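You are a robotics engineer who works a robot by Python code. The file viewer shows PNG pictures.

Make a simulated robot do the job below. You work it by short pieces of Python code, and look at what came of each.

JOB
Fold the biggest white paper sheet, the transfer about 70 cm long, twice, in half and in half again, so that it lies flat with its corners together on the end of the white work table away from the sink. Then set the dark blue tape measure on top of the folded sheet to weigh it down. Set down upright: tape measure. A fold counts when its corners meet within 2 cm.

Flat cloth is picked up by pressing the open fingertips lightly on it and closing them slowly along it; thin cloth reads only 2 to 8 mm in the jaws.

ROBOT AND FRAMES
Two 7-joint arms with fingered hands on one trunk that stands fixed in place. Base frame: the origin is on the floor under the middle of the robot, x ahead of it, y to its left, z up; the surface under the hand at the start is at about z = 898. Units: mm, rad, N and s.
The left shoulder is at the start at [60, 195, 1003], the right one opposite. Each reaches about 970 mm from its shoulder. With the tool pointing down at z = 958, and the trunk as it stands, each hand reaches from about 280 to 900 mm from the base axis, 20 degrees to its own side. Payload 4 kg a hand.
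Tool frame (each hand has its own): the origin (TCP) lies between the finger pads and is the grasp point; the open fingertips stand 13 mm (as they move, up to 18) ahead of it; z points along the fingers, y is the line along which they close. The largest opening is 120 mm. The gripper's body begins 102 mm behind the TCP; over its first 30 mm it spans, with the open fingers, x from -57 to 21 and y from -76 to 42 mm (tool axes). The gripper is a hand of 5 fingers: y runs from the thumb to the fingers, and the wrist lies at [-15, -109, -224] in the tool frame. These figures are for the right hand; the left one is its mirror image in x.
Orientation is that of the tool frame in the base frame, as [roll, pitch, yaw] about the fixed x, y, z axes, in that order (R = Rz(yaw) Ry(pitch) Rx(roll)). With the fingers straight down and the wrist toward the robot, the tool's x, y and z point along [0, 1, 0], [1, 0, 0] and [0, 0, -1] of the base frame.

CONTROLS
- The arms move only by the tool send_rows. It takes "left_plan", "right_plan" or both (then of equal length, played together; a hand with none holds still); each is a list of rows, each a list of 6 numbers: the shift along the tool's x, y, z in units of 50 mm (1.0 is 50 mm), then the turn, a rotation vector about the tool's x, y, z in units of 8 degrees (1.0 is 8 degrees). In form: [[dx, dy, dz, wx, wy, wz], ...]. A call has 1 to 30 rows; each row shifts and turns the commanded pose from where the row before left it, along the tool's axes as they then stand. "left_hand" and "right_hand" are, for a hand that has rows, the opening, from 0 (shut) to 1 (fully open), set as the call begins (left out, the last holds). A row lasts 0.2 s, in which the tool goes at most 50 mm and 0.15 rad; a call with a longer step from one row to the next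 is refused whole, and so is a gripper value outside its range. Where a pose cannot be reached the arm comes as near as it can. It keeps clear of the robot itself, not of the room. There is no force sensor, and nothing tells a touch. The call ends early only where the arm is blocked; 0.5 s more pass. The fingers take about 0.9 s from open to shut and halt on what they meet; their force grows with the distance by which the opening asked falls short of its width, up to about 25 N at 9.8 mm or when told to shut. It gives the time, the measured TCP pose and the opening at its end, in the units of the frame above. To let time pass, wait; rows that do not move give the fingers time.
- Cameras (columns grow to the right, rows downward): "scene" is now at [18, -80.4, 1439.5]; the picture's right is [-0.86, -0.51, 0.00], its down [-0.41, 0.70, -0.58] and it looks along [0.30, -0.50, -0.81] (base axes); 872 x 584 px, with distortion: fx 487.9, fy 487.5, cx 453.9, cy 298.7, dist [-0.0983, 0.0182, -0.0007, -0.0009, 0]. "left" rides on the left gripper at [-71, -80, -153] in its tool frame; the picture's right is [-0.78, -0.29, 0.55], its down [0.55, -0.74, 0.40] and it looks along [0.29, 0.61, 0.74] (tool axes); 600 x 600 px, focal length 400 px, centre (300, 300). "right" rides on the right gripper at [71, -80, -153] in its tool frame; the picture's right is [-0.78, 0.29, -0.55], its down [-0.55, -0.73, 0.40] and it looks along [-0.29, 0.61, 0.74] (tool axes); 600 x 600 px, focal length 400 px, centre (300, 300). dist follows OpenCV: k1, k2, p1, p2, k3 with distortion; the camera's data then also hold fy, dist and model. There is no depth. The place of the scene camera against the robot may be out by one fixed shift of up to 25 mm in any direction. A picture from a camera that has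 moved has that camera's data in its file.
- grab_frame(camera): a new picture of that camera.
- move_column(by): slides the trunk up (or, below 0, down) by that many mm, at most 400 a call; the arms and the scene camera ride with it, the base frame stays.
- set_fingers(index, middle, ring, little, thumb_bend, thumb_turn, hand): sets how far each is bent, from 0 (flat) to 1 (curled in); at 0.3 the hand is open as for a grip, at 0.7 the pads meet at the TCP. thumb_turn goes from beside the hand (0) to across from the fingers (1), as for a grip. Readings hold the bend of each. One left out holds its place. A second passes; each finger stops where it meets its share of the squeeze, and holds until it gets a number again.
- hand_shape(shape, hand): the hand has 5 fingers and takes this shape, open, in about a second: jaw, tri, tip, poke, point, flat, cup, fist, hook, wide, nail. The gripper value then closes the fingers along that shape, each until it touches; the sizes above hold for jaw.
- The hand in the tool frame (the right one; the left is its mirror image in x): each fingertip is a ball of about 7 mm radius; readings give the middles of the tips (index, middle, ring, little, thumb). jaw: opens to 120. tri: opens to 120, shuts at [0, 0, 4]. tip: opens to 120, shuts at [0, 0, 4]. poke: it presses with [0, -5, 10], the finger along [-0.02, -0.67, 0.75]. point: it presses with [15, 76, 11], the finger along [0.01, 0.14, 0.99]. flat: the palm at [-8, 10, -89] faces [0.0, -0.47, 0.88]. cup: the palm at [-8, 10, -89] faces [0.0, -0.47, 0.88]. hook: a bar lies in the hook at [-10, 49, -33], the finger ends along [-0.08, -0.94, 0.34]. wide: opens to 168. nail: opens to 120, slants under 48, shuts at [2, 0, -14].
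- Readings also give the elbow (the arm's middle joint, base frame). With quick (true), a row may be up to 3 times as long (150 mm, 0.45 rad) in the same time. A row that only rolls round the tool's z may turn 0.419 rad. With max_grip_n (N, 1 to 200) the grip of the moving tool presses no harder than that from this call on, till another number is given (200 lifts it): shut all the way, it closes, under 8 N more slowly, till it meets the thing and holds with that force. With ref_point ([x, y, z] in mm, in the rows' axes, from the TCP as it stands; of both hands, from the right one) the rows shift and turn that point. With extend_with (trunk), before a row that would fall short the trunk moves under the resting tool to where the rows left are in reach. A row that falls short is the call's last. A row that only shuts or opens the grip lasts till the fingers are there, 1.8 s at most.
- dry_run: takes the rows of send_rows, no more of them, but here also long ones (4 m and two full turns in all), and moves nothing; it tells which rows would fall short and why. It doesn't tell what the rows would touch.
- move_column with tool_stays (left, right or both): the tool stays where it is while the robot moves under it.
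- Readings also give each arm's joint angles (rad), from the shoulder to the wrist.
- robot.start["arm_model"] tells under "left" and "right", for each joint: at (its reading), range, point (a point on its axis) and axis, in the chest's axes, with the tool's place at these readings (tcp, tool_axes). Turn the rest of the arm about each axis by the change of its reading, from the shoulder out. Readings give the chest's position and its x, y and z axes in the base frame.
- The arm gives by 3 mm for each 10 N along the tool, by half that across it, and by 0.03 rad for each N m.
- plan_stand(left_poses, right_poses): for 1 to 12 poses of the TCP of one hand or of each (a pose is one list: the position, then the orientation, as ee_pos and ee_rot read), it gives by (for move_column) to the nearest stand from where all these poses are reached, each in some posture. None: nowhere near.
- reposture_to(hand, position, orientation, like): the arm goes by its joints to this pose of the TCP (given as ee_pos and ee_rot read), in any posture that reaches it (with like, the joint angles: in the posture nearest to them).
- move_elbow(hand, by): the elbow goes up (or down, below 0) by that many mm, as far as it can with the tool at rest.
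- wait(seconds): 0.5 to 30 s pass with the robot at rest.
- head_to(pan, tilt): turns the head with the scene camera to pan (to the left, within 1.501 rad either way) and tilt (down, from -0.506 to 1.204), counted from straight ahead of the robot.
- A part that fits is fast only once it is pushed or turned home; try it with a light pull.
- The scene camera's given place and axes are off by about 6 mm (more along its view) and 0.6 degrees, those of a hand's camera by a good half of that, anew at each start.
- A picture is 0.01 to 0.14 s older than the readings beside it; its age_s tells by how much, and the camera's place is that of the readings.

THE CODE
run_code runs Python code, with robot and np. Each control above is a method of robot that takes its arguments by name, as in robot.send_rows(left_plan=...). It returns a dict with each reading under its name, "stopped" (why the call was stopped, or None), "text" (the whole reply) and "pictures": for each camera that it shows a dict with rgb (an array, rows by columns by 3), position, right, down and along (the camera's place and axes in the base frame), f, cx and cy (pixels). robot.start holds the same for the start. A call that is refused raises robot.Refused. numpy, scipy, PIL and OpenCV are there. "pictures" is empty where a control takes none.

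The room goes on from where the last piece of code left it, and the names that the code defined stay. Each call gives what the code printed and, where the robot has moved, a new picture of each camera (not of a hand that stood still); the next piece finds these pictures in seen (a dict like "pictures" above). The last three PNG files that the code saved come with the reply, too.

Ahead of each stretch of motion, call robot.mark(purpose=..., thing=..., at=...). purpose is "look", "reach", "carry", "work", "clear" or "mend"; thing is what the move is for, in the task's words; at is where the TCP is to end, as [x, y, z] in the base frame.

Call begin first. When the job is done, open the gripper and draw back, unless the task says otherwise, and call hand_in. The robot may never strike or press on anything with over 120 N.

Request:
begin()

```text
The code runs in /workdir/runs/start0.
clock: 0.0
left_ee_pos: [603.0, -38.4, 1061.7]
left_ee_rot: [3.141, 0.001, 1.569]
left_width: 119.6
left_shape: jaw
left_bend: [0.3, 0.3, 0.3, 0.3, 0.3, 0.97]
left_fingertips: [[-6.5, 67.2, 5.4], [11.4, 66.9, 5.4], [27.9, 68.0, -0.4], [43.2, 69.1, -17.9], [-0.5, -66.3, 1.6]]
left_joint angles: [-1.405, 0.801, -1.103, 1.525, 0.129, 0.752, 0.424]
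left_elbow: [137.0, 33.8, 1310.2]
right_ee_pos: [447.2, -507.9, 1163.2]
right_ee_rot: [-3.138, -0.001, 1.569]
right_width: 119.7
right_shape: jaw
right_bend: [0.3, 0.3, 0.3, 0.3, 0.3, 0.97]
right_fingertips: [[5.4, 66.8, 5.4], [-10.6, 66.9, 4.2], [-28.3, 68.3, 0.2], [-43.7, 69.0, -17.6], [0.7, -67.6, 1.7]]
right_joint angles: [0.356, -0.143, -0.005, 1.487, -0.051, 1.077, -0.473]
right_elbow: [47.7, -311.5, 1337.5]
trunk travel left (down, up): [-425.0, 165.0]
chest position: [0.7, -0.9, 1003.8]
chest axes: [[1.0, -0.0004, -0.0012], [0.0004, 1.0, 0.0015], [0.0012, -0.0015, 1.0]]
head pan, tilt: [-1.037, 0.946]
at 0 s; pictures: scene, right, left
```

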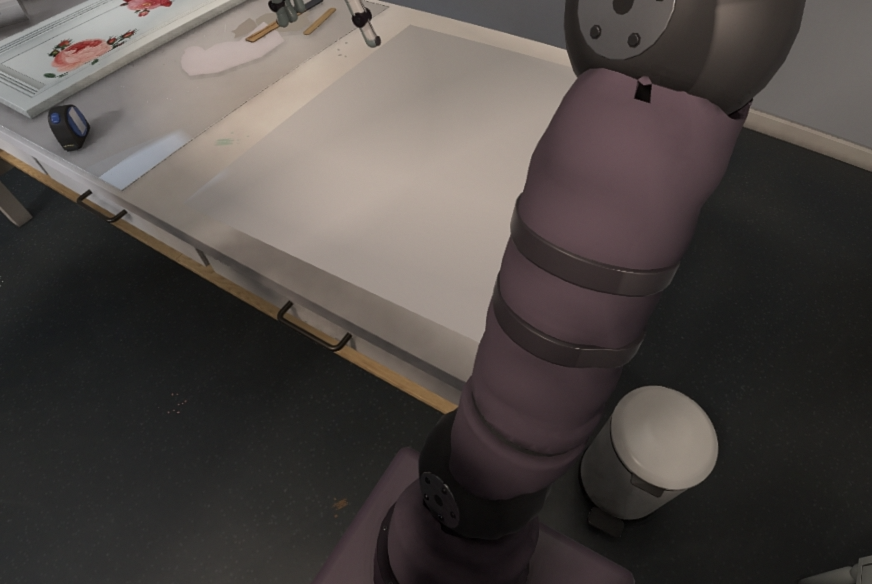

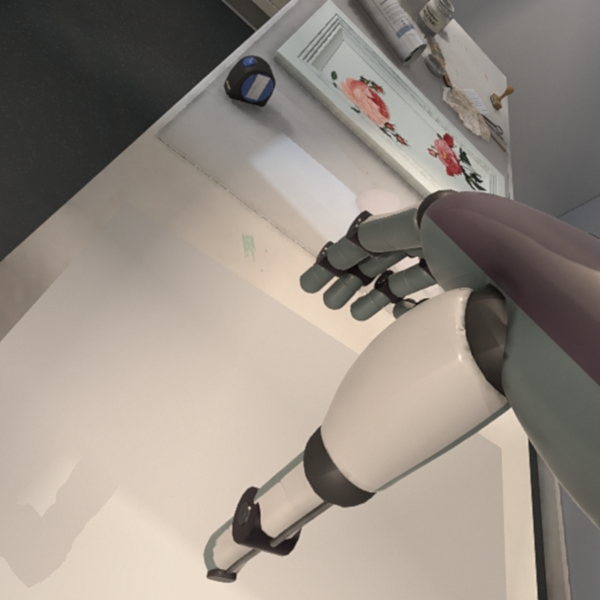

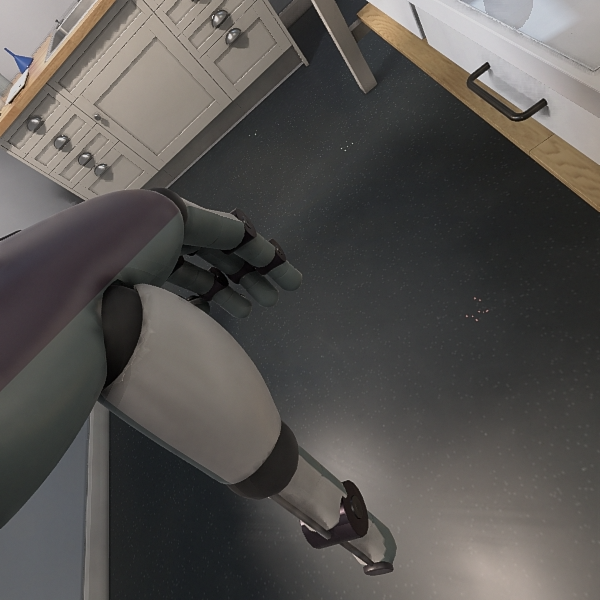

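```python
import numpy as np, cv2, json
from PIL import Image
s=robot.start
print(s.keys())
for k,v in s.items():
    if k not in('pictures','text'): print(k,v)
for k,p in s['pictures'].items():
    print(k,{a:b for a,b in p.items() if a!='rgb'})
Image.fromarray(s['pictures']['scene']['rgb']).resize((1744,1168),Image.LANCZOS).save('s0.png')
Image.fromarray(s['pictures']['right']['rgb']).resize((1200,1200),Image.LANCZOS).save('r0.png')
print([m for m in dir(robot) if not m.startswith('_')])
```

```text
dict_keys(['stopped', 'text', 'clock', 'left_ee_pos', 'left_ee_rot', 'left_width', 'left_shape', 'left_bend', 'left_fingertips', 'left_joint angles', 'left_elbow', 'right_ee_pos', 'right_ee_rot', 'right_width', 'right_shape', 'right_bend', 'right_fingertips', 'right_joint angles', 'right_elbow', 'trunk travel left (down, up)', 'chest position', 'chest axes', 'head pan, tilt', 'pictures', 'arm_model'])
stopped None
clock 0.0
left_ee_pos [603.0, -38.4, 1061.7]
left_ee_rot [3.141, 0.001, 1.569]
left_width 119.6
left_shape jaw
left_bend [0.3, 0.3, 0.3, 0.3, 0.3, 0.97]
left_fingertips [[-6.5, 67.2, 5.4], [11.4, 66.9, 5.4], [27.9, 68.0, -0.4], [43.2, 69.1, -17.9], [-0.5, -66.3, 1.6]]
left_joint angles [-1.405, 0.801, -1.103, 1.525, 0.129, 0.752, 0.424]
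left_elbow [137.0, 33.8, 1310.2]
right_ee_pos [447.2, -507.9, 1163.2]
right_ee_rot [-3.138, -0.001, 1.569]
right_width 119.7
right_shape jaw
right_bend [0.3, 0.3, 0.3, 0.3, 0.3, 0.97]
right_fingertips [[5.4, 66.8, 5.4], [-10.6, 66.9, 4.2], [-28.3, 68.3, 0.2], [-43.7, 69.0, -17.6], [0.7, -67.6, 1.7]]
right_joint angles [0.356, -0.143, -0.005, 1.487, -0.051, 1.077, -0.473]
right_elbow [47.7, -311.5, 1337.5]
trunk travel left (down, up) [-425.0, 165.0]
chest position [0.7, -0.9, 1003.8]
chest axes [[1.0, -0.0004, -0.0012], [0.0004, 1.0, 0.0015], [0.0012, -0.0015, 1.0]]
head pan, tilt [-1.037, 0.946]
arm_model {'left': {'at': [-1.40447, 0.80058, -1.10322, 1.52507, 0.12863, 0.75224, 0.42342], 'range': [[-2.25147, 2.25147], [-1.46608, 2.05949], [-2.56563, 2.56563], [0.03491, 2.56563], [-2.86234, 2.86234], [-2.00713, 2.00713], [-3.00197, 3.00197]], 'point': [[59.0, 138.9, -156.0], [58.8, 196.1, 0.1], [71.2, 151.2, 94.9], [135.4, 36.5, 307.0], [244.3, -11.0, 317.9], [491.0, -19.8, 284.4], [533.2, -20.0, 228.6]], 'axis': [[-0.0011, 0.3443, 0.9389], [0.9863, 0.1554, -0.0558], [-0.1177, 0.4249, -0.8975], [0.3412, 0.8661, 0.3653], [-0.937, 0.2824, 0.2056], [0.3288, 0.9119, 0.2458], [-0.6035, 0.0027, 0.7974]], 'slides': [False, False, False, False, False, False, False], 'tcp': [600.1, -35.5, 61.0], 'tool_axes': [[0.0013, 1.0, -0.0023], [1.0, -0.0013, 0.0021], [0.0021, -0.0023, -1.0]]}, 'right': {'at': [0.35657, -0.14364, -0.00489, 1.48685, -0.05027, 1.07704, -0.47246], 'range': [[-2.25147, 2.25147], [-1.46608, 2.05949], [-2.56563, 2.56563], [0.03491, 2.56563], [-2.86234, 2.86234], [-2.00713, 2.00713], [-3.00197, 3.00197]], 'point': [[59.0, -136.4, -155.6], [58.8, -193.2, 0.6], [44.5, -223.9, 100.7], [46.0, -310.0, 334.9], [141.1, -365.1, 381.2], [336.7, -519.3, 386.5], [378.9, -519.4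, 330.6]], 'axis': [[0.0011, 0.3415, -0.9399], [0.3487, 0.8807, 0.3205], [-0.1353, -0.2911, 0.9471], [0.3533, 0.8789, 0.3206], [0.9111, -0.401, 0.0954], [0.3635, 0.8908, 0.2728], [0.603, -0.0017, -0.7978]], 'slides': [False, False, False, False, False, False, False], 'tcp': [445.7, -504.8, 162.9], 'tool_axes': [[0.0005, 1.0, -0.0017], [1.0, -0.0005, 0.0015], [0.0015, -0.0017, -1.0]]}}
scene {'position': array([  18. ,  -80.4, 1439.5]), 'right': array([-8.611e-01, -5.085e-01,  3.000e-04]), 'down': array([-0.413 ,  0.6991, -0.5837]), 'along': array([ 0.2966, -0.5027, -0.812 ]), 'f': 487.9, 'cx': 453.9, 'cy': 298.7, 'fy': 487.5, 'dist': array([-0.0983,  0.0182, -0.0007, -0.0009,  0.    ]), 'model': 'radial', 'age_s': 0.111}
right {'position': array([ 368.7, -437.4, 1316.2]), 'right': array([ 0.2909, -0.7863,  0.5451]), 'down': array([-0.7362, -0.5478, -0.3974]), 'along': array([ 0.6111, -0.2858, -0.7382]), 'f': 400.2, 'cx': 300.0, 'cy': 300.0, 'age_s': 0.114}
left {'position': array([ 523.7, -109. , 1216. ]), 'right': array([-0.2914, -0.7846, -0.5472]), 'down': array([-0.7337,  0.5504, -0.3984]), 'along': array([ 0.6137,  0.2855, -0.7361]), 'f': 400.2, 'cx': 300.0, 'cy': 300.0, 'age_s': 0.094}
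['Refused', 'start']
at 0 s; pictures: s0.png, r0.png
```

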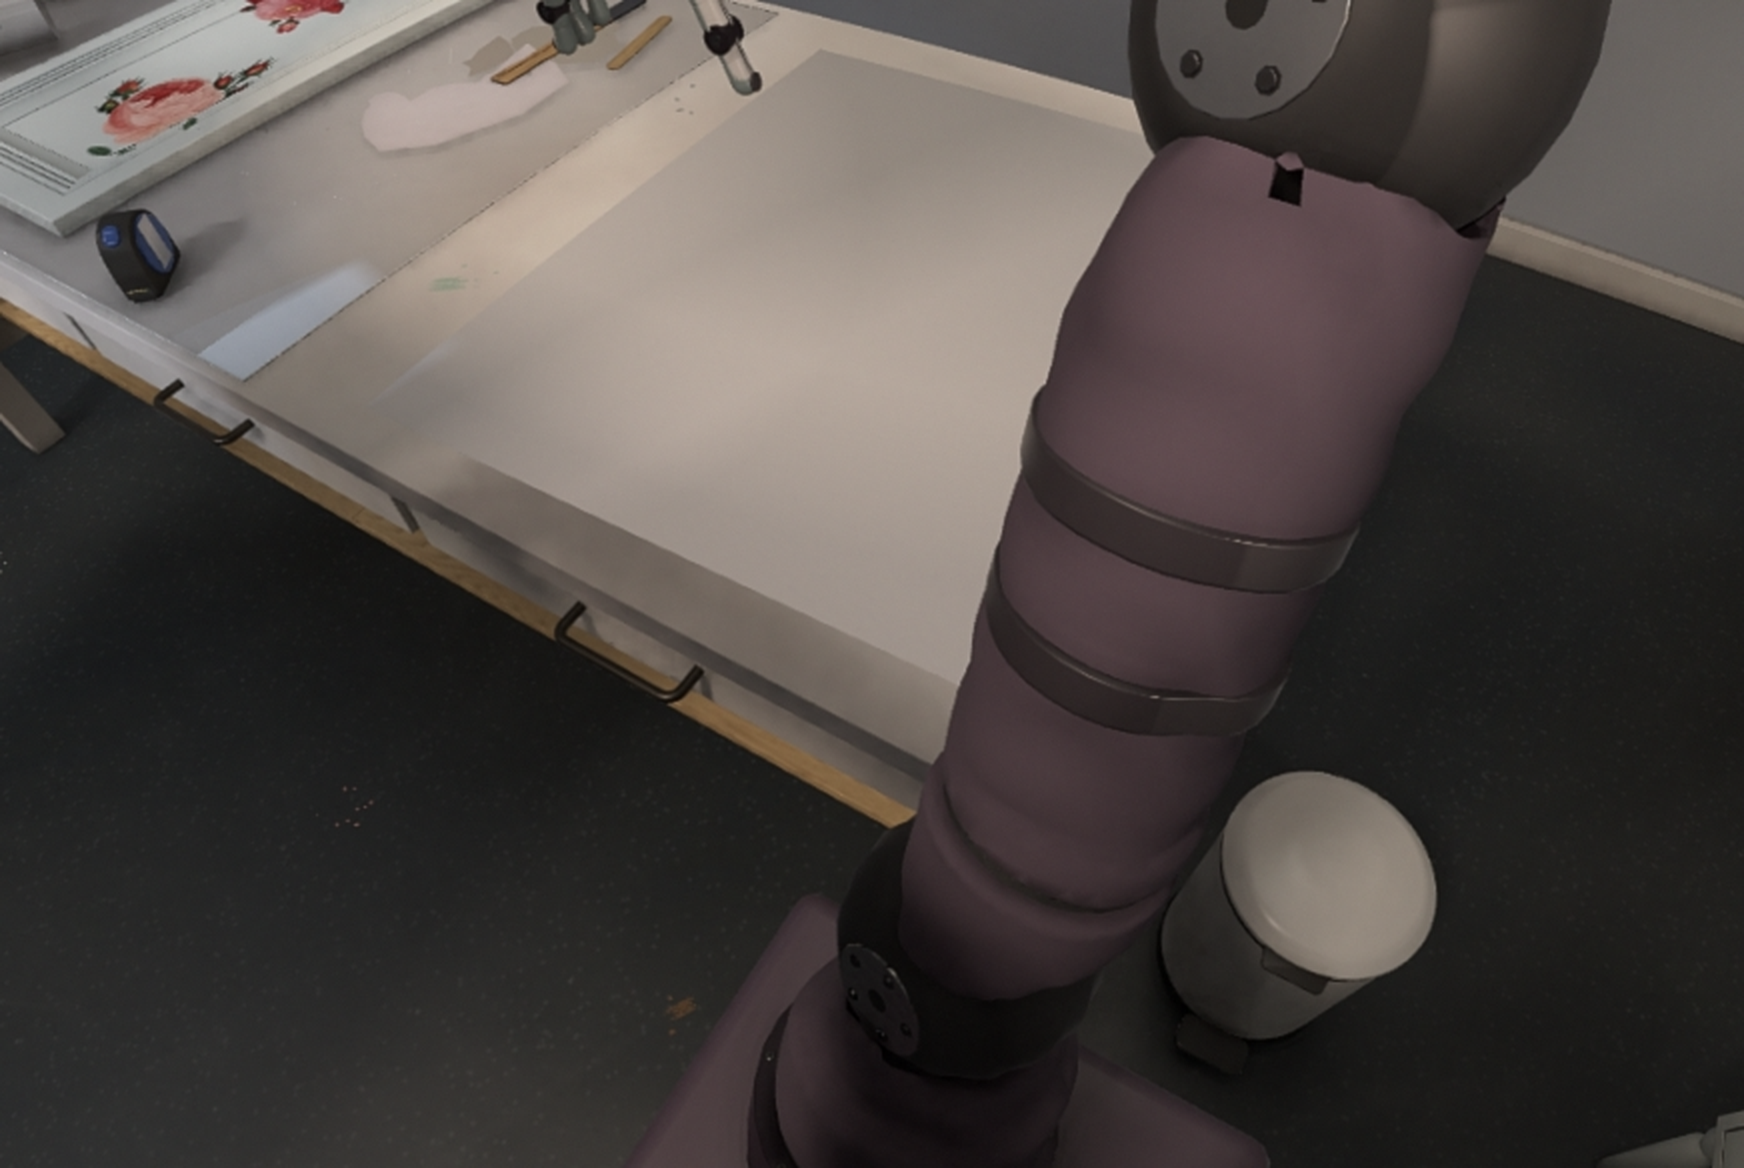

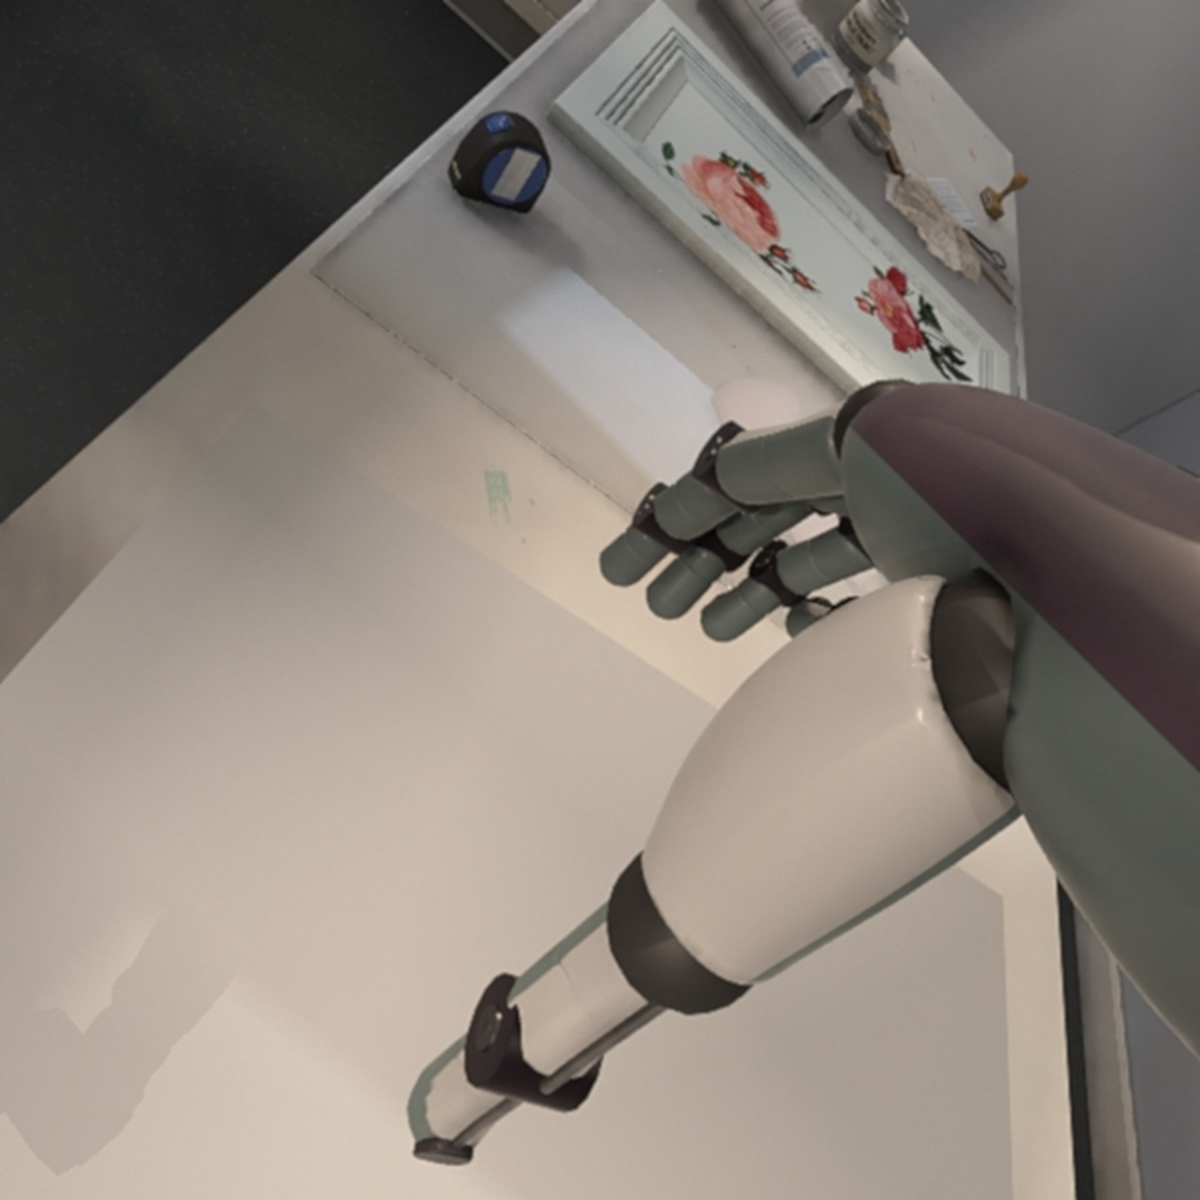

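```python
from scipy.spatial.transform import Rotation as Rot
from PIL import ImageDraw
def cam_axes(p):
    return np.array([p['right'],p['down'],p['along']],float)
def proj(p,P):
    P=np.asarray(P,float); sh=P.shape[:-1]
    c=(P.reshape(-1,3)-np.array(p['position']))@cam_axes(p).T
    z=c[:,2]; x=c[:,0]/z; y=c[:,1]/z
    bad=z<=1
    if 'dist' in p and p.get('dist') is not None:
        k1,k2,p1,p2,k3=p['dist']; r2=x*x+y*y
        bad|=r2>2.2
        f=1+k1*r2+k2*r2**2+k3*r2**3
        x,y=x*f+2*p1*x*y+p2*(r2+2*x*x), y*f+p1*(r2+2*y*y)+2*p2*x*y
    u=p['f']*x+p['cx']; v=p.get('fy',p['f'])*y+p['cy']
    u[bad]=-1e4; v[bad]=-1e4
    return np.stack([u,v],-1).reshape(*sh,2)
def ray(p,u,v):
    x=(u-p['cx'])/p['f']; y=(v-p['cy'])/p.get('fy',p['f'])
    if p.get('dist') is not None:
        K=np.array([[p['f'],0,p['cx']],[0,p.get('fy',p['f']),p['cy']],[0,0,1]])
        x,y=cv2.undistortPointsIter(np.array([[[u,v]]],float),K,np.array(p['dist']),None,None,(3,50,1e-9))[0,0]
    d=np.array([x,y,1])@cam_axes(p)
    return d/np.linalg.norm(d)
def bp(p,u,v,z=898):
    d=ray(p,u,v); o=np.array(p['position'])
    return o+d*(z-o[2])/d[2]
def tri(obs):
    A=np.zeros((3,3)); b=np.zeros(3)
    for p,u,v in obs:
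        d=ray(p,u,v); M=np.eye(3)-np.outer(d,d); A+=M; b+=M@np.array(p['position'])
    X=np.linalg.solve(A,b)
    return X,[np.round(proj(p,X)-[u,v],1) for p,u,v in obs]
def ortho(p,name,xr=(-150,1100),yr=(-1150,-150),z=898,s=1.0,enh=None,grid=100,pts=None):
    # image: right = +x, up = +y
    xs=np.arange(xr[0],xr[1],1/s); ys=np.arange(yr[1],yr[0],-1/s)
    X,Y=np.meshgrid(xs,ys)
    uv=proj(p,np.stack([X,Y,np.full_like(X,z)],-1)).astype(np.float32)
    im=cv2.remap(p['rgb'],uv[...,0],uv[...,1],cv2.INTER_CUBIC)
    if enh: im=np.clip((im.astype(float)-enh[0])*255/(enh[1]-enh[0]),0,255).astype(np.uint8)
    I=Image.fromarray(im); d=ImageDraw.Draw(I)
    if grid:
        for gx in range(int(np.ceil(xr[0]/grid))*grid,xr[1],grid):
            d.text(((gx-xr[0])*s+2,2),str(gx),fill=(255,255,0))
            for gy in range(int(np.ceil(yr[0]/grid))*grid,yr[1],grid):
                a,b=(gx-xr[0])*s,(yr[1]-gy)*s
                d.line([a-3,b,a+3,b],fill=(255,0,0)); d.line([a,b-3,a,b+3],fill=(255,0,0))
        for gy in range(int(np.ceil(yr[0]/grid))*grid,yr[1],grid):
            d.text((2,(yr[1]-gy)*s),str(gy),fill=(255,255,0))
    if pts is not None:
        for q in pts:
            a,b=(q[0]-xr[0])*s,(yr[1]-q[1])*s
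            d.ellipse([a-3,b-3,a+3,b+3],outline=(0,255,0))
    if name: I.save(name)
    return im
P0=robot.start['pictures']
ortho(P0['scene'],'o_s.png',enh=(60,210))
ortho(P0['right'],'o_r.png',enh=(60,230))
for u,v in [(411,25),(186,203),(234,228),(478,340)]:
    print(bp(P0['scene'],u,v).round())
```

```text
[  719. -1064.   898.]
[ 696. -358.  898.]
[ 581. -358.  898.]
[ 156. -375.  898.]
at 0 s; pictures: o_s.png, o_r.png
```

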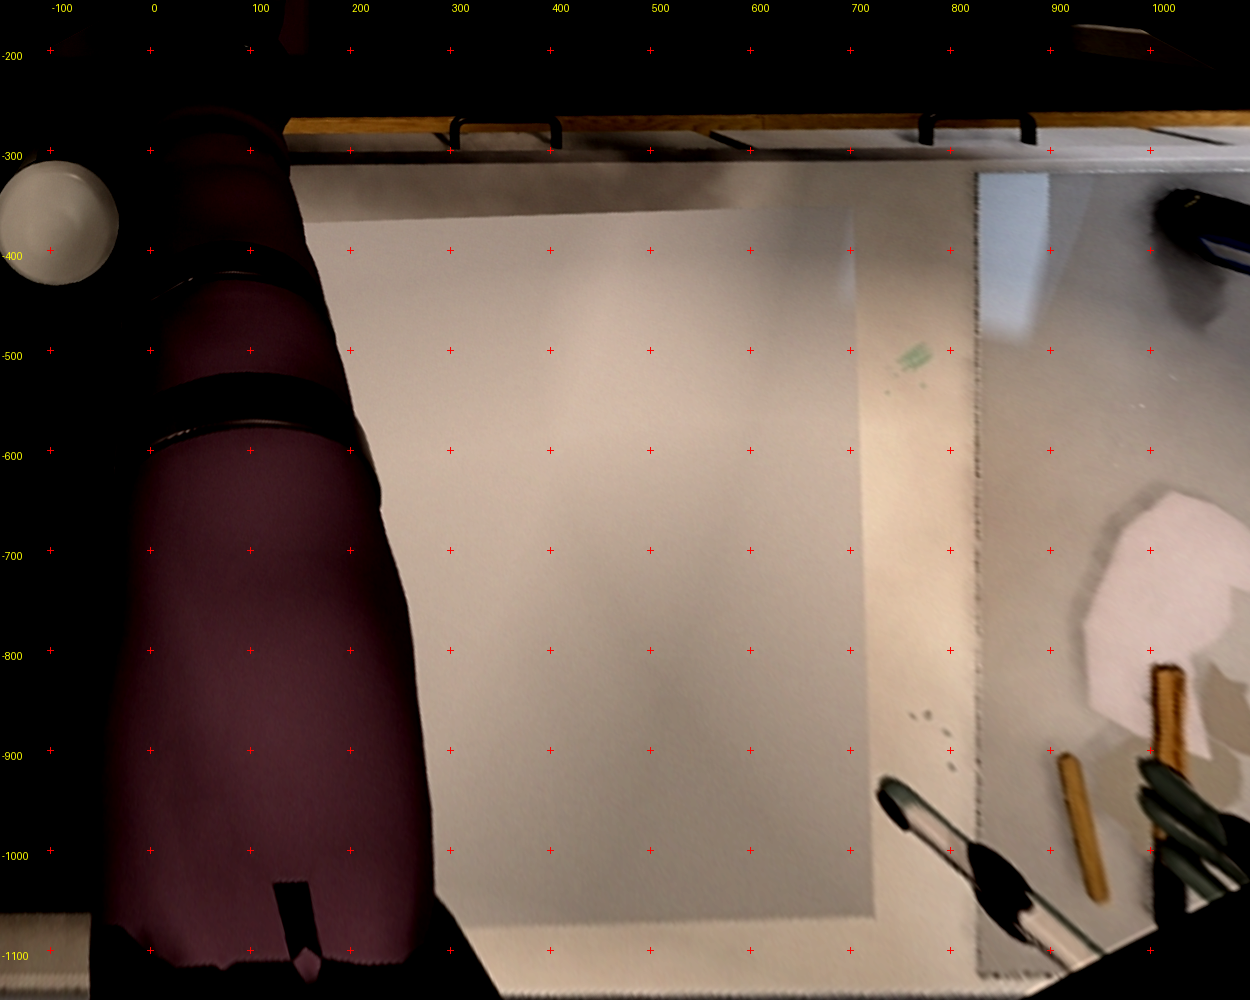

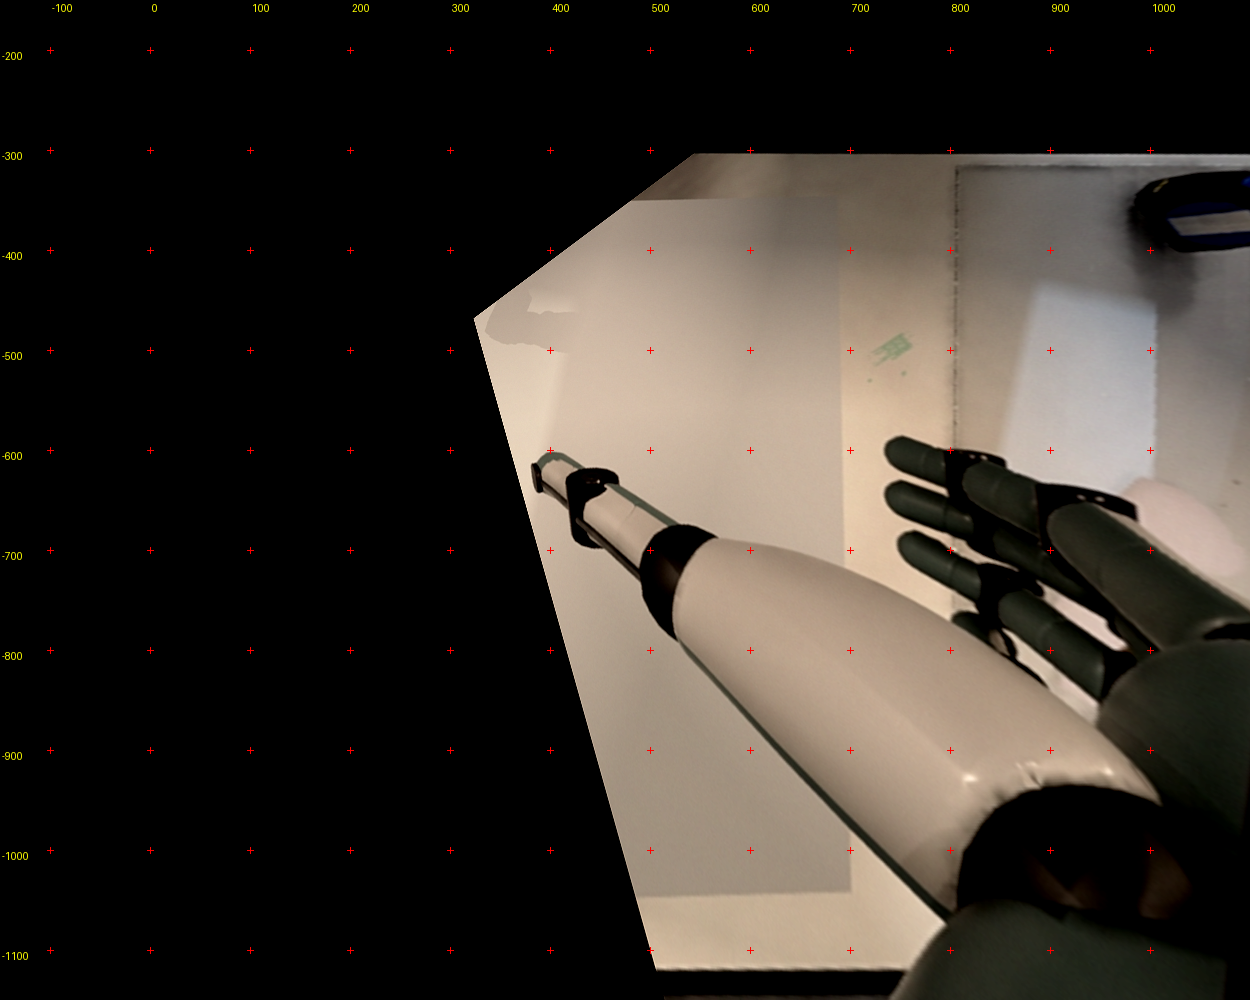

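```python
from scipy.optimize import least_squares, minimize
AM=robot.start['arm_model']
CH0=np.array(robot.start['chest position']); CHA=np.array(robot.start['chest axes']).T
def fk(h,q,chz=None,all=False):
    m=AM[h]; R=np.eye(3); t=np.zeros(3); pts=[]
    for i in range(7):
        a=np.array(m['axis'][i]); a=a/np.linalg.norm(a); p=np.array(m['point'][i])
        pts.append(R@p+t)
        Ri=Rot.from_rotvec(a*(q[i]-m['at'][i])).as_matrix()
        t=R@(p-Ri@p)+t; R=R@Ri
    P=R@np.array(m['tcp'])+t; Rt=R@np.array(m['tool_axes']).T
    c=CH0.copy()
    if chz is not None: c[2]=chz
    P=CHA@P+c; Rt=CHA@Rt
    if all: return P,Rt,np.array(pts)@CHA.T+c
    return P,Rt
for h in('left','right'):
    P,Rt,pts=fk(h,AM[h]['at'],all=True); print(h,P.round(1),Rot.from_matrix(Rt).as_euler('xyz').round(3)); print(pts.round())
    print('pts in tool',((pts-P)@Rt).round())
# max reach
lo,hi=np.array(AM['right']['range']).T
sh=np.array([60,-194,1004.])
r=minimize(lambda q:-np.linalg.norm(fk('right',q)[0]-sh),[0,0.5,0,0.5,0,0,0],bounds=list(zip(lo,hi)))
print(r.x.round(2),-r.fun)
def crop(p,box,name,k=6,enh=None):
    im=p['rgb'][box[1]:box[3],box[0]:box[2]]
    im=cv2.resize(im,None,fx=k,fy=k,interpolation=cv2.INTER_CUBIC)
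    if enh: im=np.clip((im.astype(float)-enh[0])*255/(enh[1]-enh[0]),0,255).astype(np.uint8)
    I=Image.fromarray(im); d=ImageDraw.Draw(I)
    st=10 if k>=5 else 20 if k>=3 else 50
    for u in range((box[0]//st+1)*st,box[2],st):
        a=(u-box[0]+.5)*k; d.line([a,0,a,6],fill=(255,255,0)); d.text((a+2,6),str(u),fill=(255,255,0))
    for v in range((box[1]//st+1)*st,box[3],st):
        a=(v-box[1]+.5)*k; d.line([0,a,6,a],fill=(255,255,0)); d.text((8,a-5),str(v),fill=(255,255,0))
    I.save(name)
crop(P0['scene'],(10,80,140,200),'c1.png',8,enh=(0,170))
crop(P0['right'],(200,30,310,130),'c2.png',9,enh=(0,170))
```

```text
left [ 600.9  -36.7 1064. ] [3.141e+00 1.000e-03 1.569e+00]
[[  60.  138.  848.]
 [  60.  195. 1004.]
 [  72.  150. 1099.]
 [ 136.   35. 1311.]
 [ 245.  -12. 1321.]
 [ 492.  -21. 1288.]
 [ 534.  -21. 1232.]]
pts in tool [[ 174. -542.  215.]
 [ 231. -542.   59.]
 [ 186. -529.  -35.]
 [  71. -464. -247.]
 [  23. -355. -258.]
 [  15. -109. -224.]
 [  15.  -67. -168.]]
right [ 446.4 -506.1 1165.4] [3.141 0.    1.57 ]
[[  59. -137.  848.]
 [  59. -194. 1004.]
 [  45. -225. 1104.]
 [  47. -311. 1338.]
 [ 142. -367. 1384.]
 [ 338. -521. 1389.]
 [ 380. -521. 1333.]]
pts in tool [[ 369. -387.  317.]
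 [ 312. -387.  161.]
 [ 281. -401.   61.]
 [ 194. -400. -173.]
 [ 139. -304. -219.]
 [ -15. -109. -224.]
 [ -15.  -67. -168.]]
[-0.1  -1.47 -0.08  0.36 -1.57 -0.   -1.87] 971.8667121299351
at 0 s; pictures: c1.png, c2.png
```

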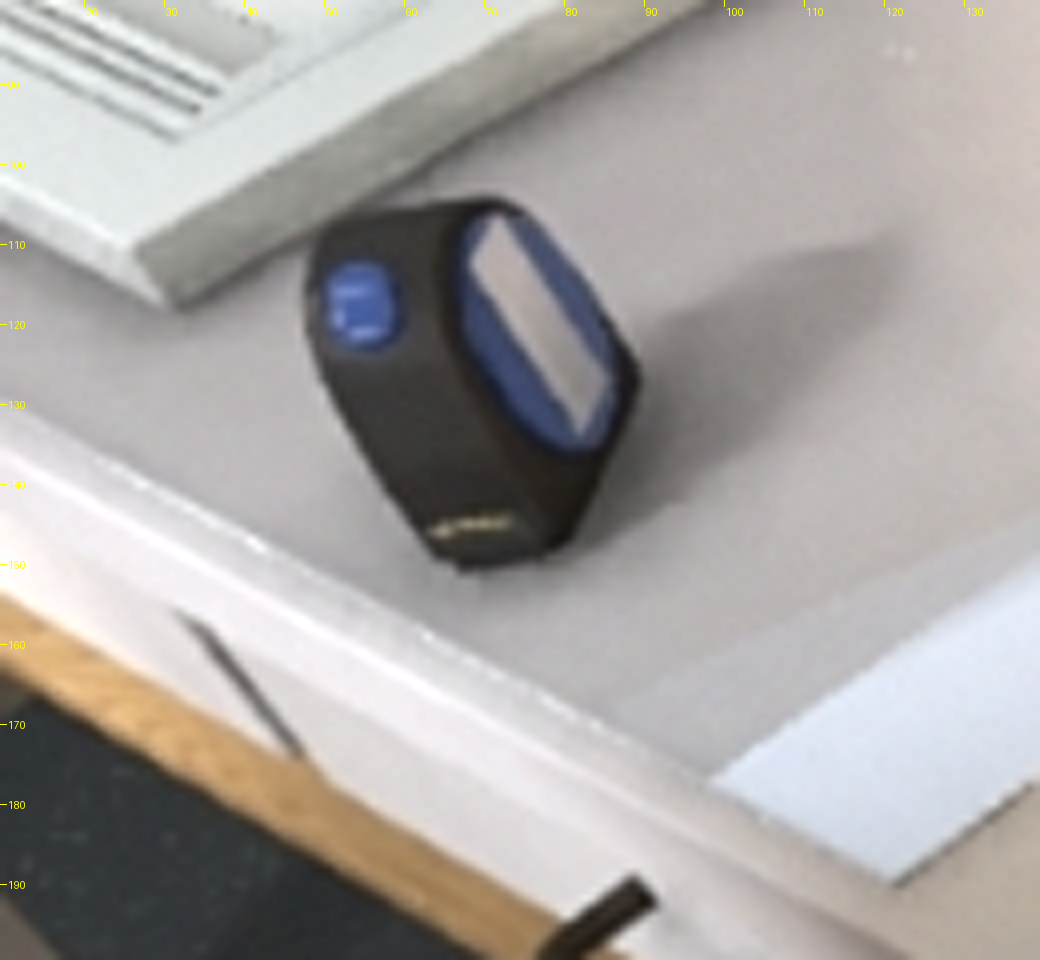

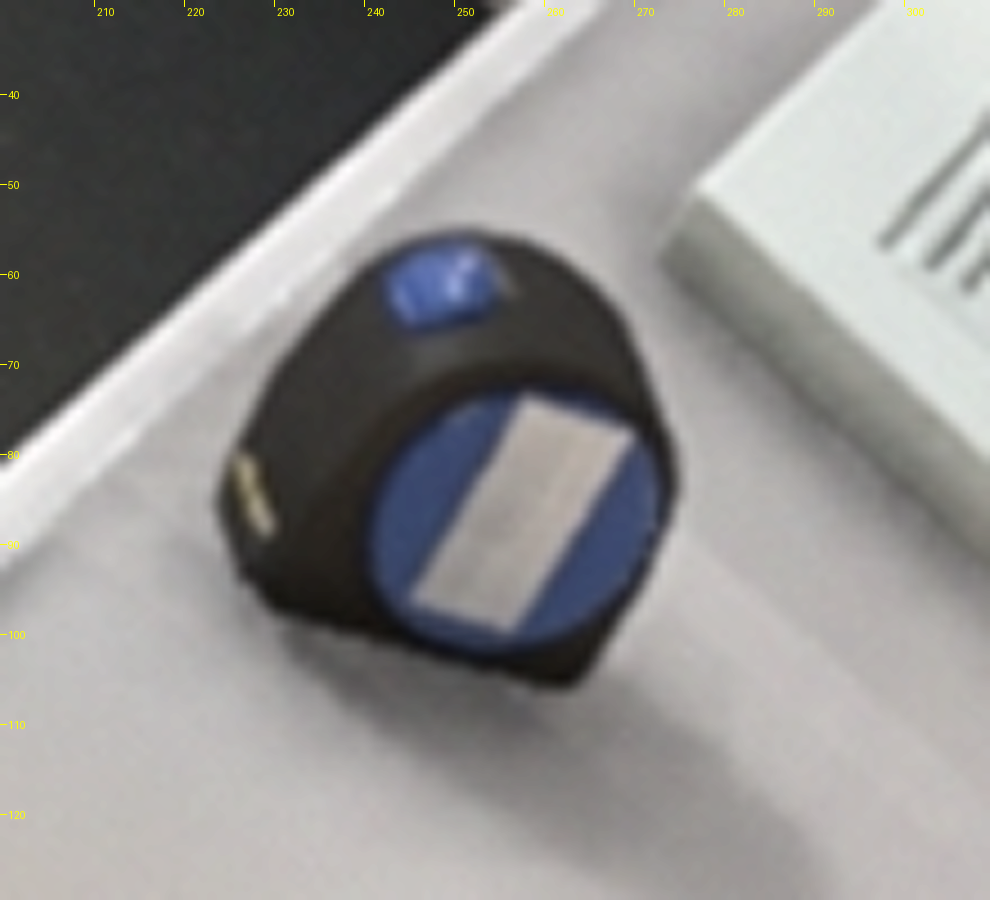

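```python
S,Rr=P0['scene'],P0['right']
feats={'matcorner':((121.3,190),(156.5,136.5)),'green':((224,142),(248.5,246)),'D':((410.5,24.5),(501,447.5)),
'doorcorner_bot':((31.5,118),(273,58.5)),'doorcorner_top':((26,110.5),(277.5,50.5)),'button':((54.5,117.5),(248.5,61.5)),'hook':((68.5,145),(228,84.5)),
'clip_top_far':((72,106),(270,78)),'clip_bot_near':((82,134),(245,96))}
for k,(a,b) in feats.items():
    X,e=tri([(S,*a),(Rr,*b)]); print(k,X.round(),e,bp(S,*a).round(),bp(Rr,*b).round())
ortho(P0['left'],'o_l.png',xr=(500,1300),yr=(-700,0),enh=(60,230))
```

```text
matcorner [ 803. -318.  908.] [array([3.1, 1.6]), array([ 0.8, -4. ])] [ 827. -323.  898.] [ 807. -318.  898.]
green [ 732. -494.  915.] [array([3. , 1.1]), array([ 0.3, -3.9])] [ 763. -507.  898.] [ 742. -499.  898.]
D [ 671. -991.  937.] [array([-1.,  1.]), array([1.9, 1.4])] [  721. -1066.   898.] [  701. -1042.   898.]
doorcorner_bot [1176. -360.  907.] [array([3.1, 2.7]), array([ 1.7, -3.6])] [1212. -367.  898.] [1178. -361.  898.]
doorcorner_top [1176. -360.  925.] [array([3.1, 2.7]), array([ 1.7, -3.6])] [1253. -377.  898.] [1214. -357.  898.]
button [ 994. -349.  971.] [array([3.4, 2.9]), array([ 1.8, -4.5])] [1163. -393.  898.] [1110. -334.  898.]
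hook [ 986. -339.  921.] [array([3.2, 2.3]), array([ 1.4, -3.9])] [1043. -352.  898.] [1011. -336.  898.]
clip_top_far [1000. -388.  970.] [array([3.1, 2.6]), array([ 1.7, -4. ])] [1166. -437.  898.] [1116. -380.  898.]
clip_bot_near [ 985. -370.  926.] [array([3. , 2.2]), array([ 1.3, -3.7])] [1050. -387.  898.] [1017. -368.  898.]
at 0 s; pictures: o_l.png
```

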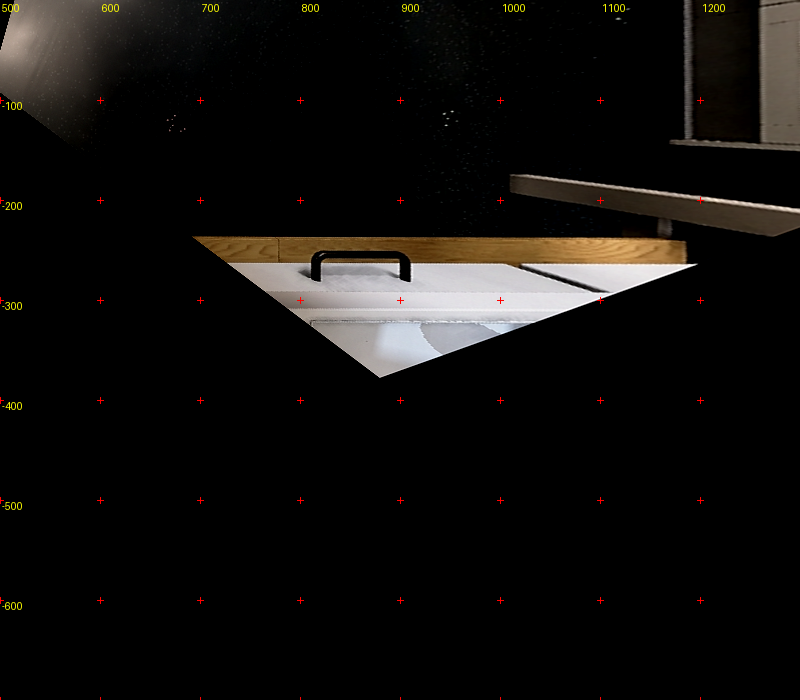

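```python
from scipy.spatial.transform import Slerp
from scipy.interpolate import CubicSpline, PchipInterpolator
def RM(e): return Rot.from_euler('xyz',e).as_matrix()
def EU(R): return Rot.from_matrix(R).as_euler('xyz')
def rx(d): return Rot.from_euler('x',d,degrees=True).as_matrix()
def ry(d): return Rot.from_euler('y',d,degrees=True).as_matrix()
def rz(d): return Rot.from_euler('z',d,degrees=True).as_matrix()
def ORI(az,tilt=0,side=0):
    # tool y (thumb->fingers) points to azimuth az (deg); tilt: fingers lean toward that azimuth; side: about tool y
    R=rz(az+90)@rx(180)
    return R@rx(-tilt)@ry(side)
ST={'r':robot.start}
CMD={h:(np.array(robot.start[h+'_ee_pos'],float),RM(robot.start[h+'_ee_rot'])) for h in('left','right')}
def meas(h,r=None):
    r=r or ST['r']; return np.array(r[h+'_ee_pos'],float),RM(r[h+'_ee_rot'])
def rows_from(p0,R0,poses):
    rows=[]
    for p,R in poses:
        d=R0.T@(np.array(p)-p0)/50; w=Rot.from_matrix(R0.T@R).as_rotvec()/np.radians(8)
        rows.append([float(x) for x in np.r_[d,w]]); p0,R0=np.array(p,float),R
    return rows
def path(p0,R0,wps,v=40,w=0.12,n=None,ease=True):
    Ps=[np.array(p0,float)]+[np.array(a[0],float) for a in wps]; Rs=[R0]+[a[1] for a in wps]
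    seg=[max(np.linalg.norm(Ps[i+1]-Ps[i])/v,Rot.from_matrix(Rs[i].T@Rs[i+1]).magnitude()/w,1e-3) for i in range(len(wps))]
    T=np.r_[0,np.cumsum(seg)]
    f=PchipInterpolator(T,np.array(Ps)); sl=Slerp(T,Rot.from_matrix(np.array(Rs)))
    N=n or max(1,int(np.ceil(T[-1]))+(1 if ease and T[-1]>2 else 0))
    while True:
        wt=np.ones(N)
        if ease and N>=4: wt[0]=0.55; wt[-1]=0.45
        ts=np.clip(np.cumsum(wt)/wt.sum()*T[-1],0,T[-1])
        out=[(f(t),sl(t).as_matrix()) for t in ts]
        rr=np.array(rows_from(Ps[0],R0,out))
        if n or (np.linalg.norm(rr[:,:3],axis=1).max()<0.98 and np.linalg.norm(rr[:,3:],axis=1).max()<1.05): return out
        N+=1
def show(r):
    for h in('left','right'):
        p,R=meas(h,r); c=CMD[h]
        print(h,p.round(1),np.round(r[h+'_ee_rot'],3),'w',r[h+'_width'],'err',(p-c[0]).round(1),round(np.degrees(Rot.from_matrix(c[1].T@R).magnitude()),1),'q',np.round(r[h+'_joint angles'],2),'elb',np.round(r[h+'_elbow']))
    print('clock',r['clock'],'chest',r['chest position'],'stopped',r['stopped'])
def send(L=None,R=None,lh=None,rh=None,quiet=False,**kw):
    pl={'left':L,'right':R}; n=max(len(x) for x in pl.values() if x is not None)
    for h in pl:
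        if pl[h] is not None and len(pl[h])<n: pl[h]=list(pl[h])+[pl[h][-1]]*(n-len(pl[h]))
    for i in range(0,n,30):
        a=dict(kw)
        for h,g in(('left',lh),('right',rh)):
            if pl[h] is not None:
                a[h+'_plan']=rows_from(*CMD[h],pl[h][i:i+30])
                if g is not None and i==0: a[h+'_hand']=float(g)
        r=robot.send_rows(**a); ST['r']=r
        for h in pl:
            if pl[h] is not None: CMD[h]=(np.array(pl[h][i:i+30][-1][0],float),pl[h][i:i+30][-1][1])
        if r['stopped']:
            print('STOPPED',r['stopped']); show(r)
            for h in pl:
                if pl[h] is not None: CMD[h]=meas(h,r)
            return r
    if not quiet: show(r)
    return r
def dry(L=None,R=None):
    a={}
    if L is not None: a['left_plan']=rows_from(*CMD['left'],L)
    if R is not None: a['right_plan']=rows_from(*CMD['right'],R)
    r=robot.dry_run(**a); return r['text']
def ik(h,p,R,q0=None,chz=None,wq=0.5):
    lo,hi=np.array(AM[h]['range']).T
    q0=np.array(ST['r'][h+'_joint angles'] if q0 is None else q0,float); q0=np.clip(q0,lo+.031,hi-.031)
    def f(q):
        P,Rt=fk(h,q,chz); return np.r_[P-p,200*Rot.from_matrix(R.T@Rt).as_rotvec(),wq*(q-q0)]
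    s=least_squares(f,q0,bounds=(lo+.03,hi-.03)); return s.x,np.linalg.norm(s.fun[:6])
print(ORI(0).round(2),EU(ORI(0)),ORI(-90,20).round(2))
for p,R in [((400,-940,910),ORI(-90)),((400,-960,910),ORI(-90)),((370,-960,910),ORI(-90)),((400,-1000,910),ORI(-90,12)),((400,-1020,910),ORI(-90,20)),((400,-360,930),ORI(-90,45)),((400,-360,930),ORI(-90,0)),((120,-380,910),ORI(-90,0)),((120,-380,910),ORI(0,0)),((120,-380,910),ORI(-180,0)),
   ((1000,-362,940),ORI(-10,55)),((990,-362,940),ORI(-10,55)),((1005,-362,945),ORI(-10,62))]:
    r=robot.plan_stand(right_poses=[list(map(float,p))+list(map(float,EU(R)))])
    print(p,EU(R).round(2),r['text'][:200])
```

```text
[[ 0.  1.  0.]
 [ 1. -0. -0.]
 [ 0.  0. -1.]] [3.14159265 0.         1.57079633] [[ 1.    0.    0.  ]
 [ 0.   -0.94 -0.34]
 [ 0.    0.34 -0.94]]
(400, -940, 910) [3.14 0.   0.  ] by: None
(400, -960, 910) [3.14 0.   0.  ] by: None
(370, -960, 910) [3.14 0.   0.  ] by: None
(400, -1000, 910) [2.93 0.   0.  ] by: None
(400, -1020, 910) [2.79 0.   0.  ] by: None
(400, -360, 930) [2.36 0.   0.  ] by: 0.0
(400, -360, 930) [3.14 0.   0.  ] by: 0.0
(120, -380, 910) [3.14 0.   0.  ] by: -200.0
(120, -380, 910) [3.14 0.   1.57] by: 0.0
(120, -380, 910) [ 3.14  0.   -1.57] by: 0.0
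(1000, -362, 940) [2.18 0.   1.4 ] by: None
(990, -362, 940) [2.18 0.   1.4 ] by: None
(1005, -362, 945) [2.06 0.   1.4 ] by: None
at 0 s; pictures: scene
```

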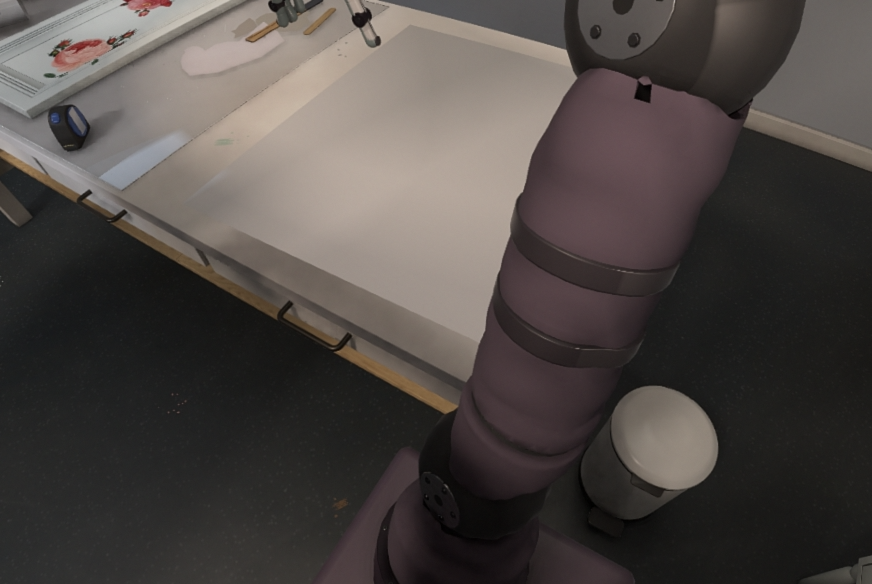

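```python
def ps(h,p,R):
    r=robot.plan_stand(**{h+'_poses':[list(map(float,p))+list(map(float,EU(R)))]}); return r['by']
def wrist(h,p,R): return np.array(p)+R@np.array([-15 if h=='right' else 15,-109,-224])
for y in(-930,-920,-910,-900,-880,-860):
    p=(400,y,910);R=ORI(-90); w=wrist('right',p,R)
    print(y,ps('right',p,R),np.hypot(w[0]-60,w[1]+194).round(),ik('right',np.array(p),R,chz=1134)[1].round(1))
for x in(1000,985,970,950,930):
    p=(x,-362,940);R=ORI(-10,58); w=wrist('right',p,R)
    print(x,ps('right',p,R),np.hypot(w[0]-60,w[1]+194).round(),w.round(),ik('right',np.array(p),R,chz=w[2])[1].round(1))
pp=path(*CMD['right'],[((400,-800,1000),ORI(-90)),((400,-940,910),ORI(-90))])
print(dry(R=pp))
pp=path(*CMD['right'],[((800,-400,1050),ORI(-10,40)),((1000,-362,945),ORI(-10,58))])
print(dry(R=pp))
```

```text
-930 None 706.0 0.0
-920 None 697.0 0.0
-910 None 689.0 0.0
-900 100.0 680.0 0.0
-880 100.0 662.0 0.0
-860 100.0 645.0 0.0
1000 None 707.0 [ 753. -334.  966.] 0.0
985 None 693.0 [ 738. -334.  966.] 0.0
970 0.0 678.0 [ 723. -334.  966.] 0.0
950 0.0 658.0 [ 703. -334.  966.] 0.0
930 0.0 639.0 [ 683. -334.  966.] 0.0
right hand would fall short: row 19 (row 19: the arm is stretched; short by 8.0 mm and 0.0 rad; the last pose is in reach with the trunk moved by 50.0 mm; with extend_with the robot looks for a place from which the rows are in reach)
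right fingertips at the last pose, as now bent (base frame): [[408.0, -1006.0, 906.0], [391.0, -1007.0, 906.0], [374.0, -1008.0, 911.0], [359.0, -1009.0, 929.0], [402.0, -872.0, 909.0]]
every row is in reach
right fingertips at the last pose, as now bent (base frame): [[1041.0, -361.0, 1002.0], [1038.0, -378.0, 1002.0], [1031.0, -394.0, 1005.0], [1014.0, -406.0, 1016.0], [968.0, -354.0, 889.0]]
at 0 s; pictures: scene
```

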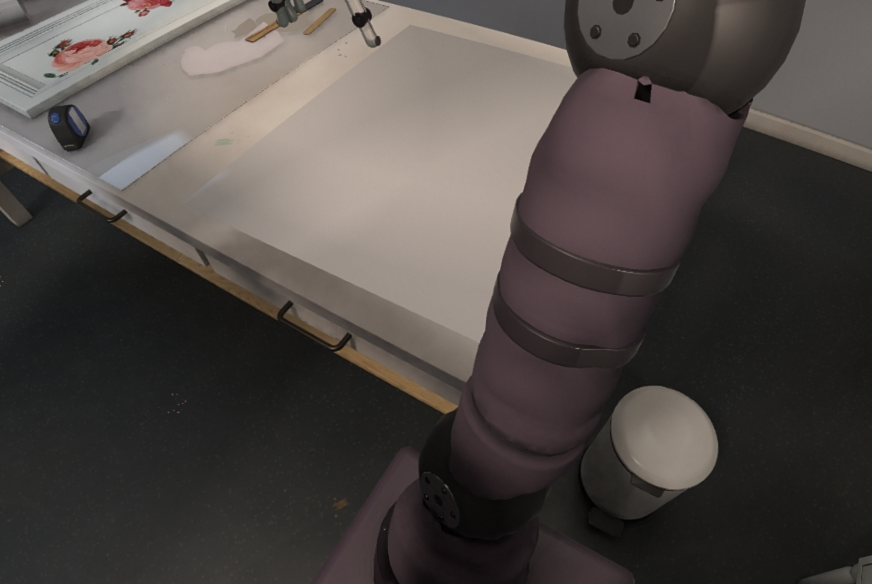

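```python
R1=ORI(-90,1.6)
pp=path(*CMD['right'],[((400,-465,970),R1)])
print(dry(R=pp+[((400,-465,908),R1),((400,-380,908),R1)]))
robot.mark(purpose='reach',thing='big white paper sheet',at=[400,-465,970])
r=send(R=pp)
```

```text
every row is in reach
right fingertips at the last pose, as now bent (base frame): [[407.0, -446.0, 906.0], [390.0, -446.0, 906.0], [373.0, -447.0, 911.0], [358.0, -448.0, 929.0], [401.0, -312.0, 905.0]]
left [ 603.   -38.8 1061.1] [-3.140e+00 -1.000e-03  1.569e+00] w 119.6 err [ 0.  -0.4 -0.6] 0.2 q [-1.4   0.8  -1.1   1.52  0.13  0.75  0.42] elb [ 137.   34. 1310.]
right [ 401.1 -463.6  970.6] [3.114e+00 1.000e-03 4.000e-03] w 119.8 err [1.1 1.4 0.6] 0.2 q [ 0.98 -0.18  0.75  2.32 -1.1   1.02  2.  ] elb [  61. -273. 1349.]
clock 4.2 chest [0.7, -0.6, 1003.8] stopped None
at 4 s; pictures: scene, right
```

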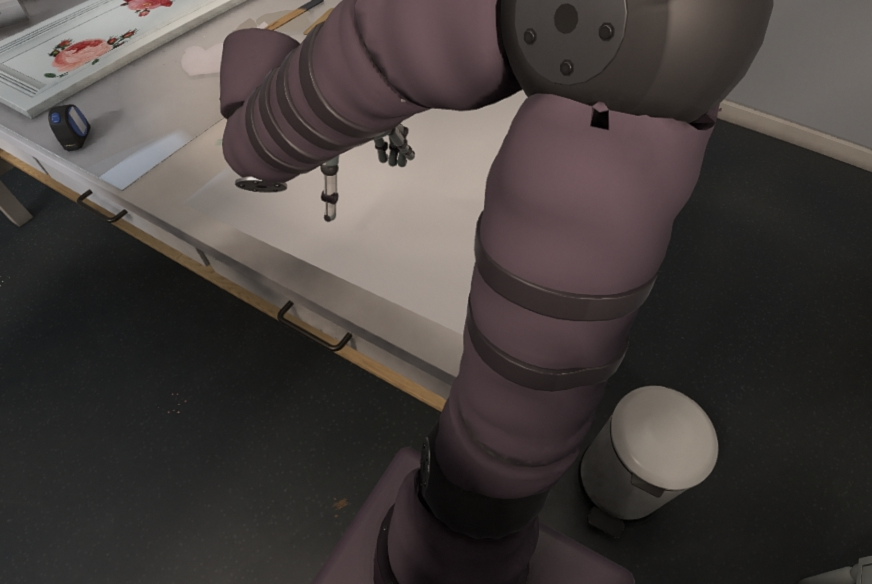

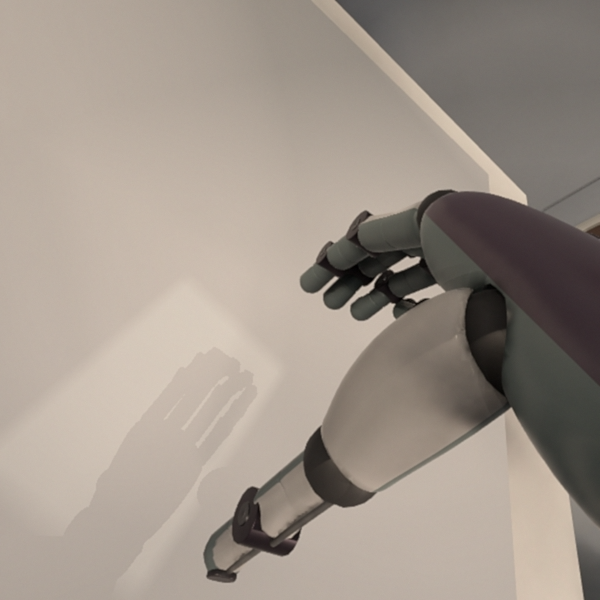

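```python
P1=dict(seen)
ortho(P1['right'],'o_r.png',xr=(-150,900),yr=(-1200,-250),enh=(100,230))
for u,v in [(488.5,175),(313,1),(516,598),(508,430),(527,198),(583,598),(335,1)]:
    print((u,v),bp(P1['right'],u,v).round())
```

```text
(488.5, 175) [  145. -1057.   898.]
(313, 1) [  532. -1057.   898.]
(516, 598) [ 130. -456.  898.]
(508, 430) [ 129. -595.  898.]
(527, 198) [   32. -1113.   898.]
(583, 598) [  34. -484.  898.]
(335, 1) [  511. -1124.   898.]
at 4 s; pictures: o_r.png
```

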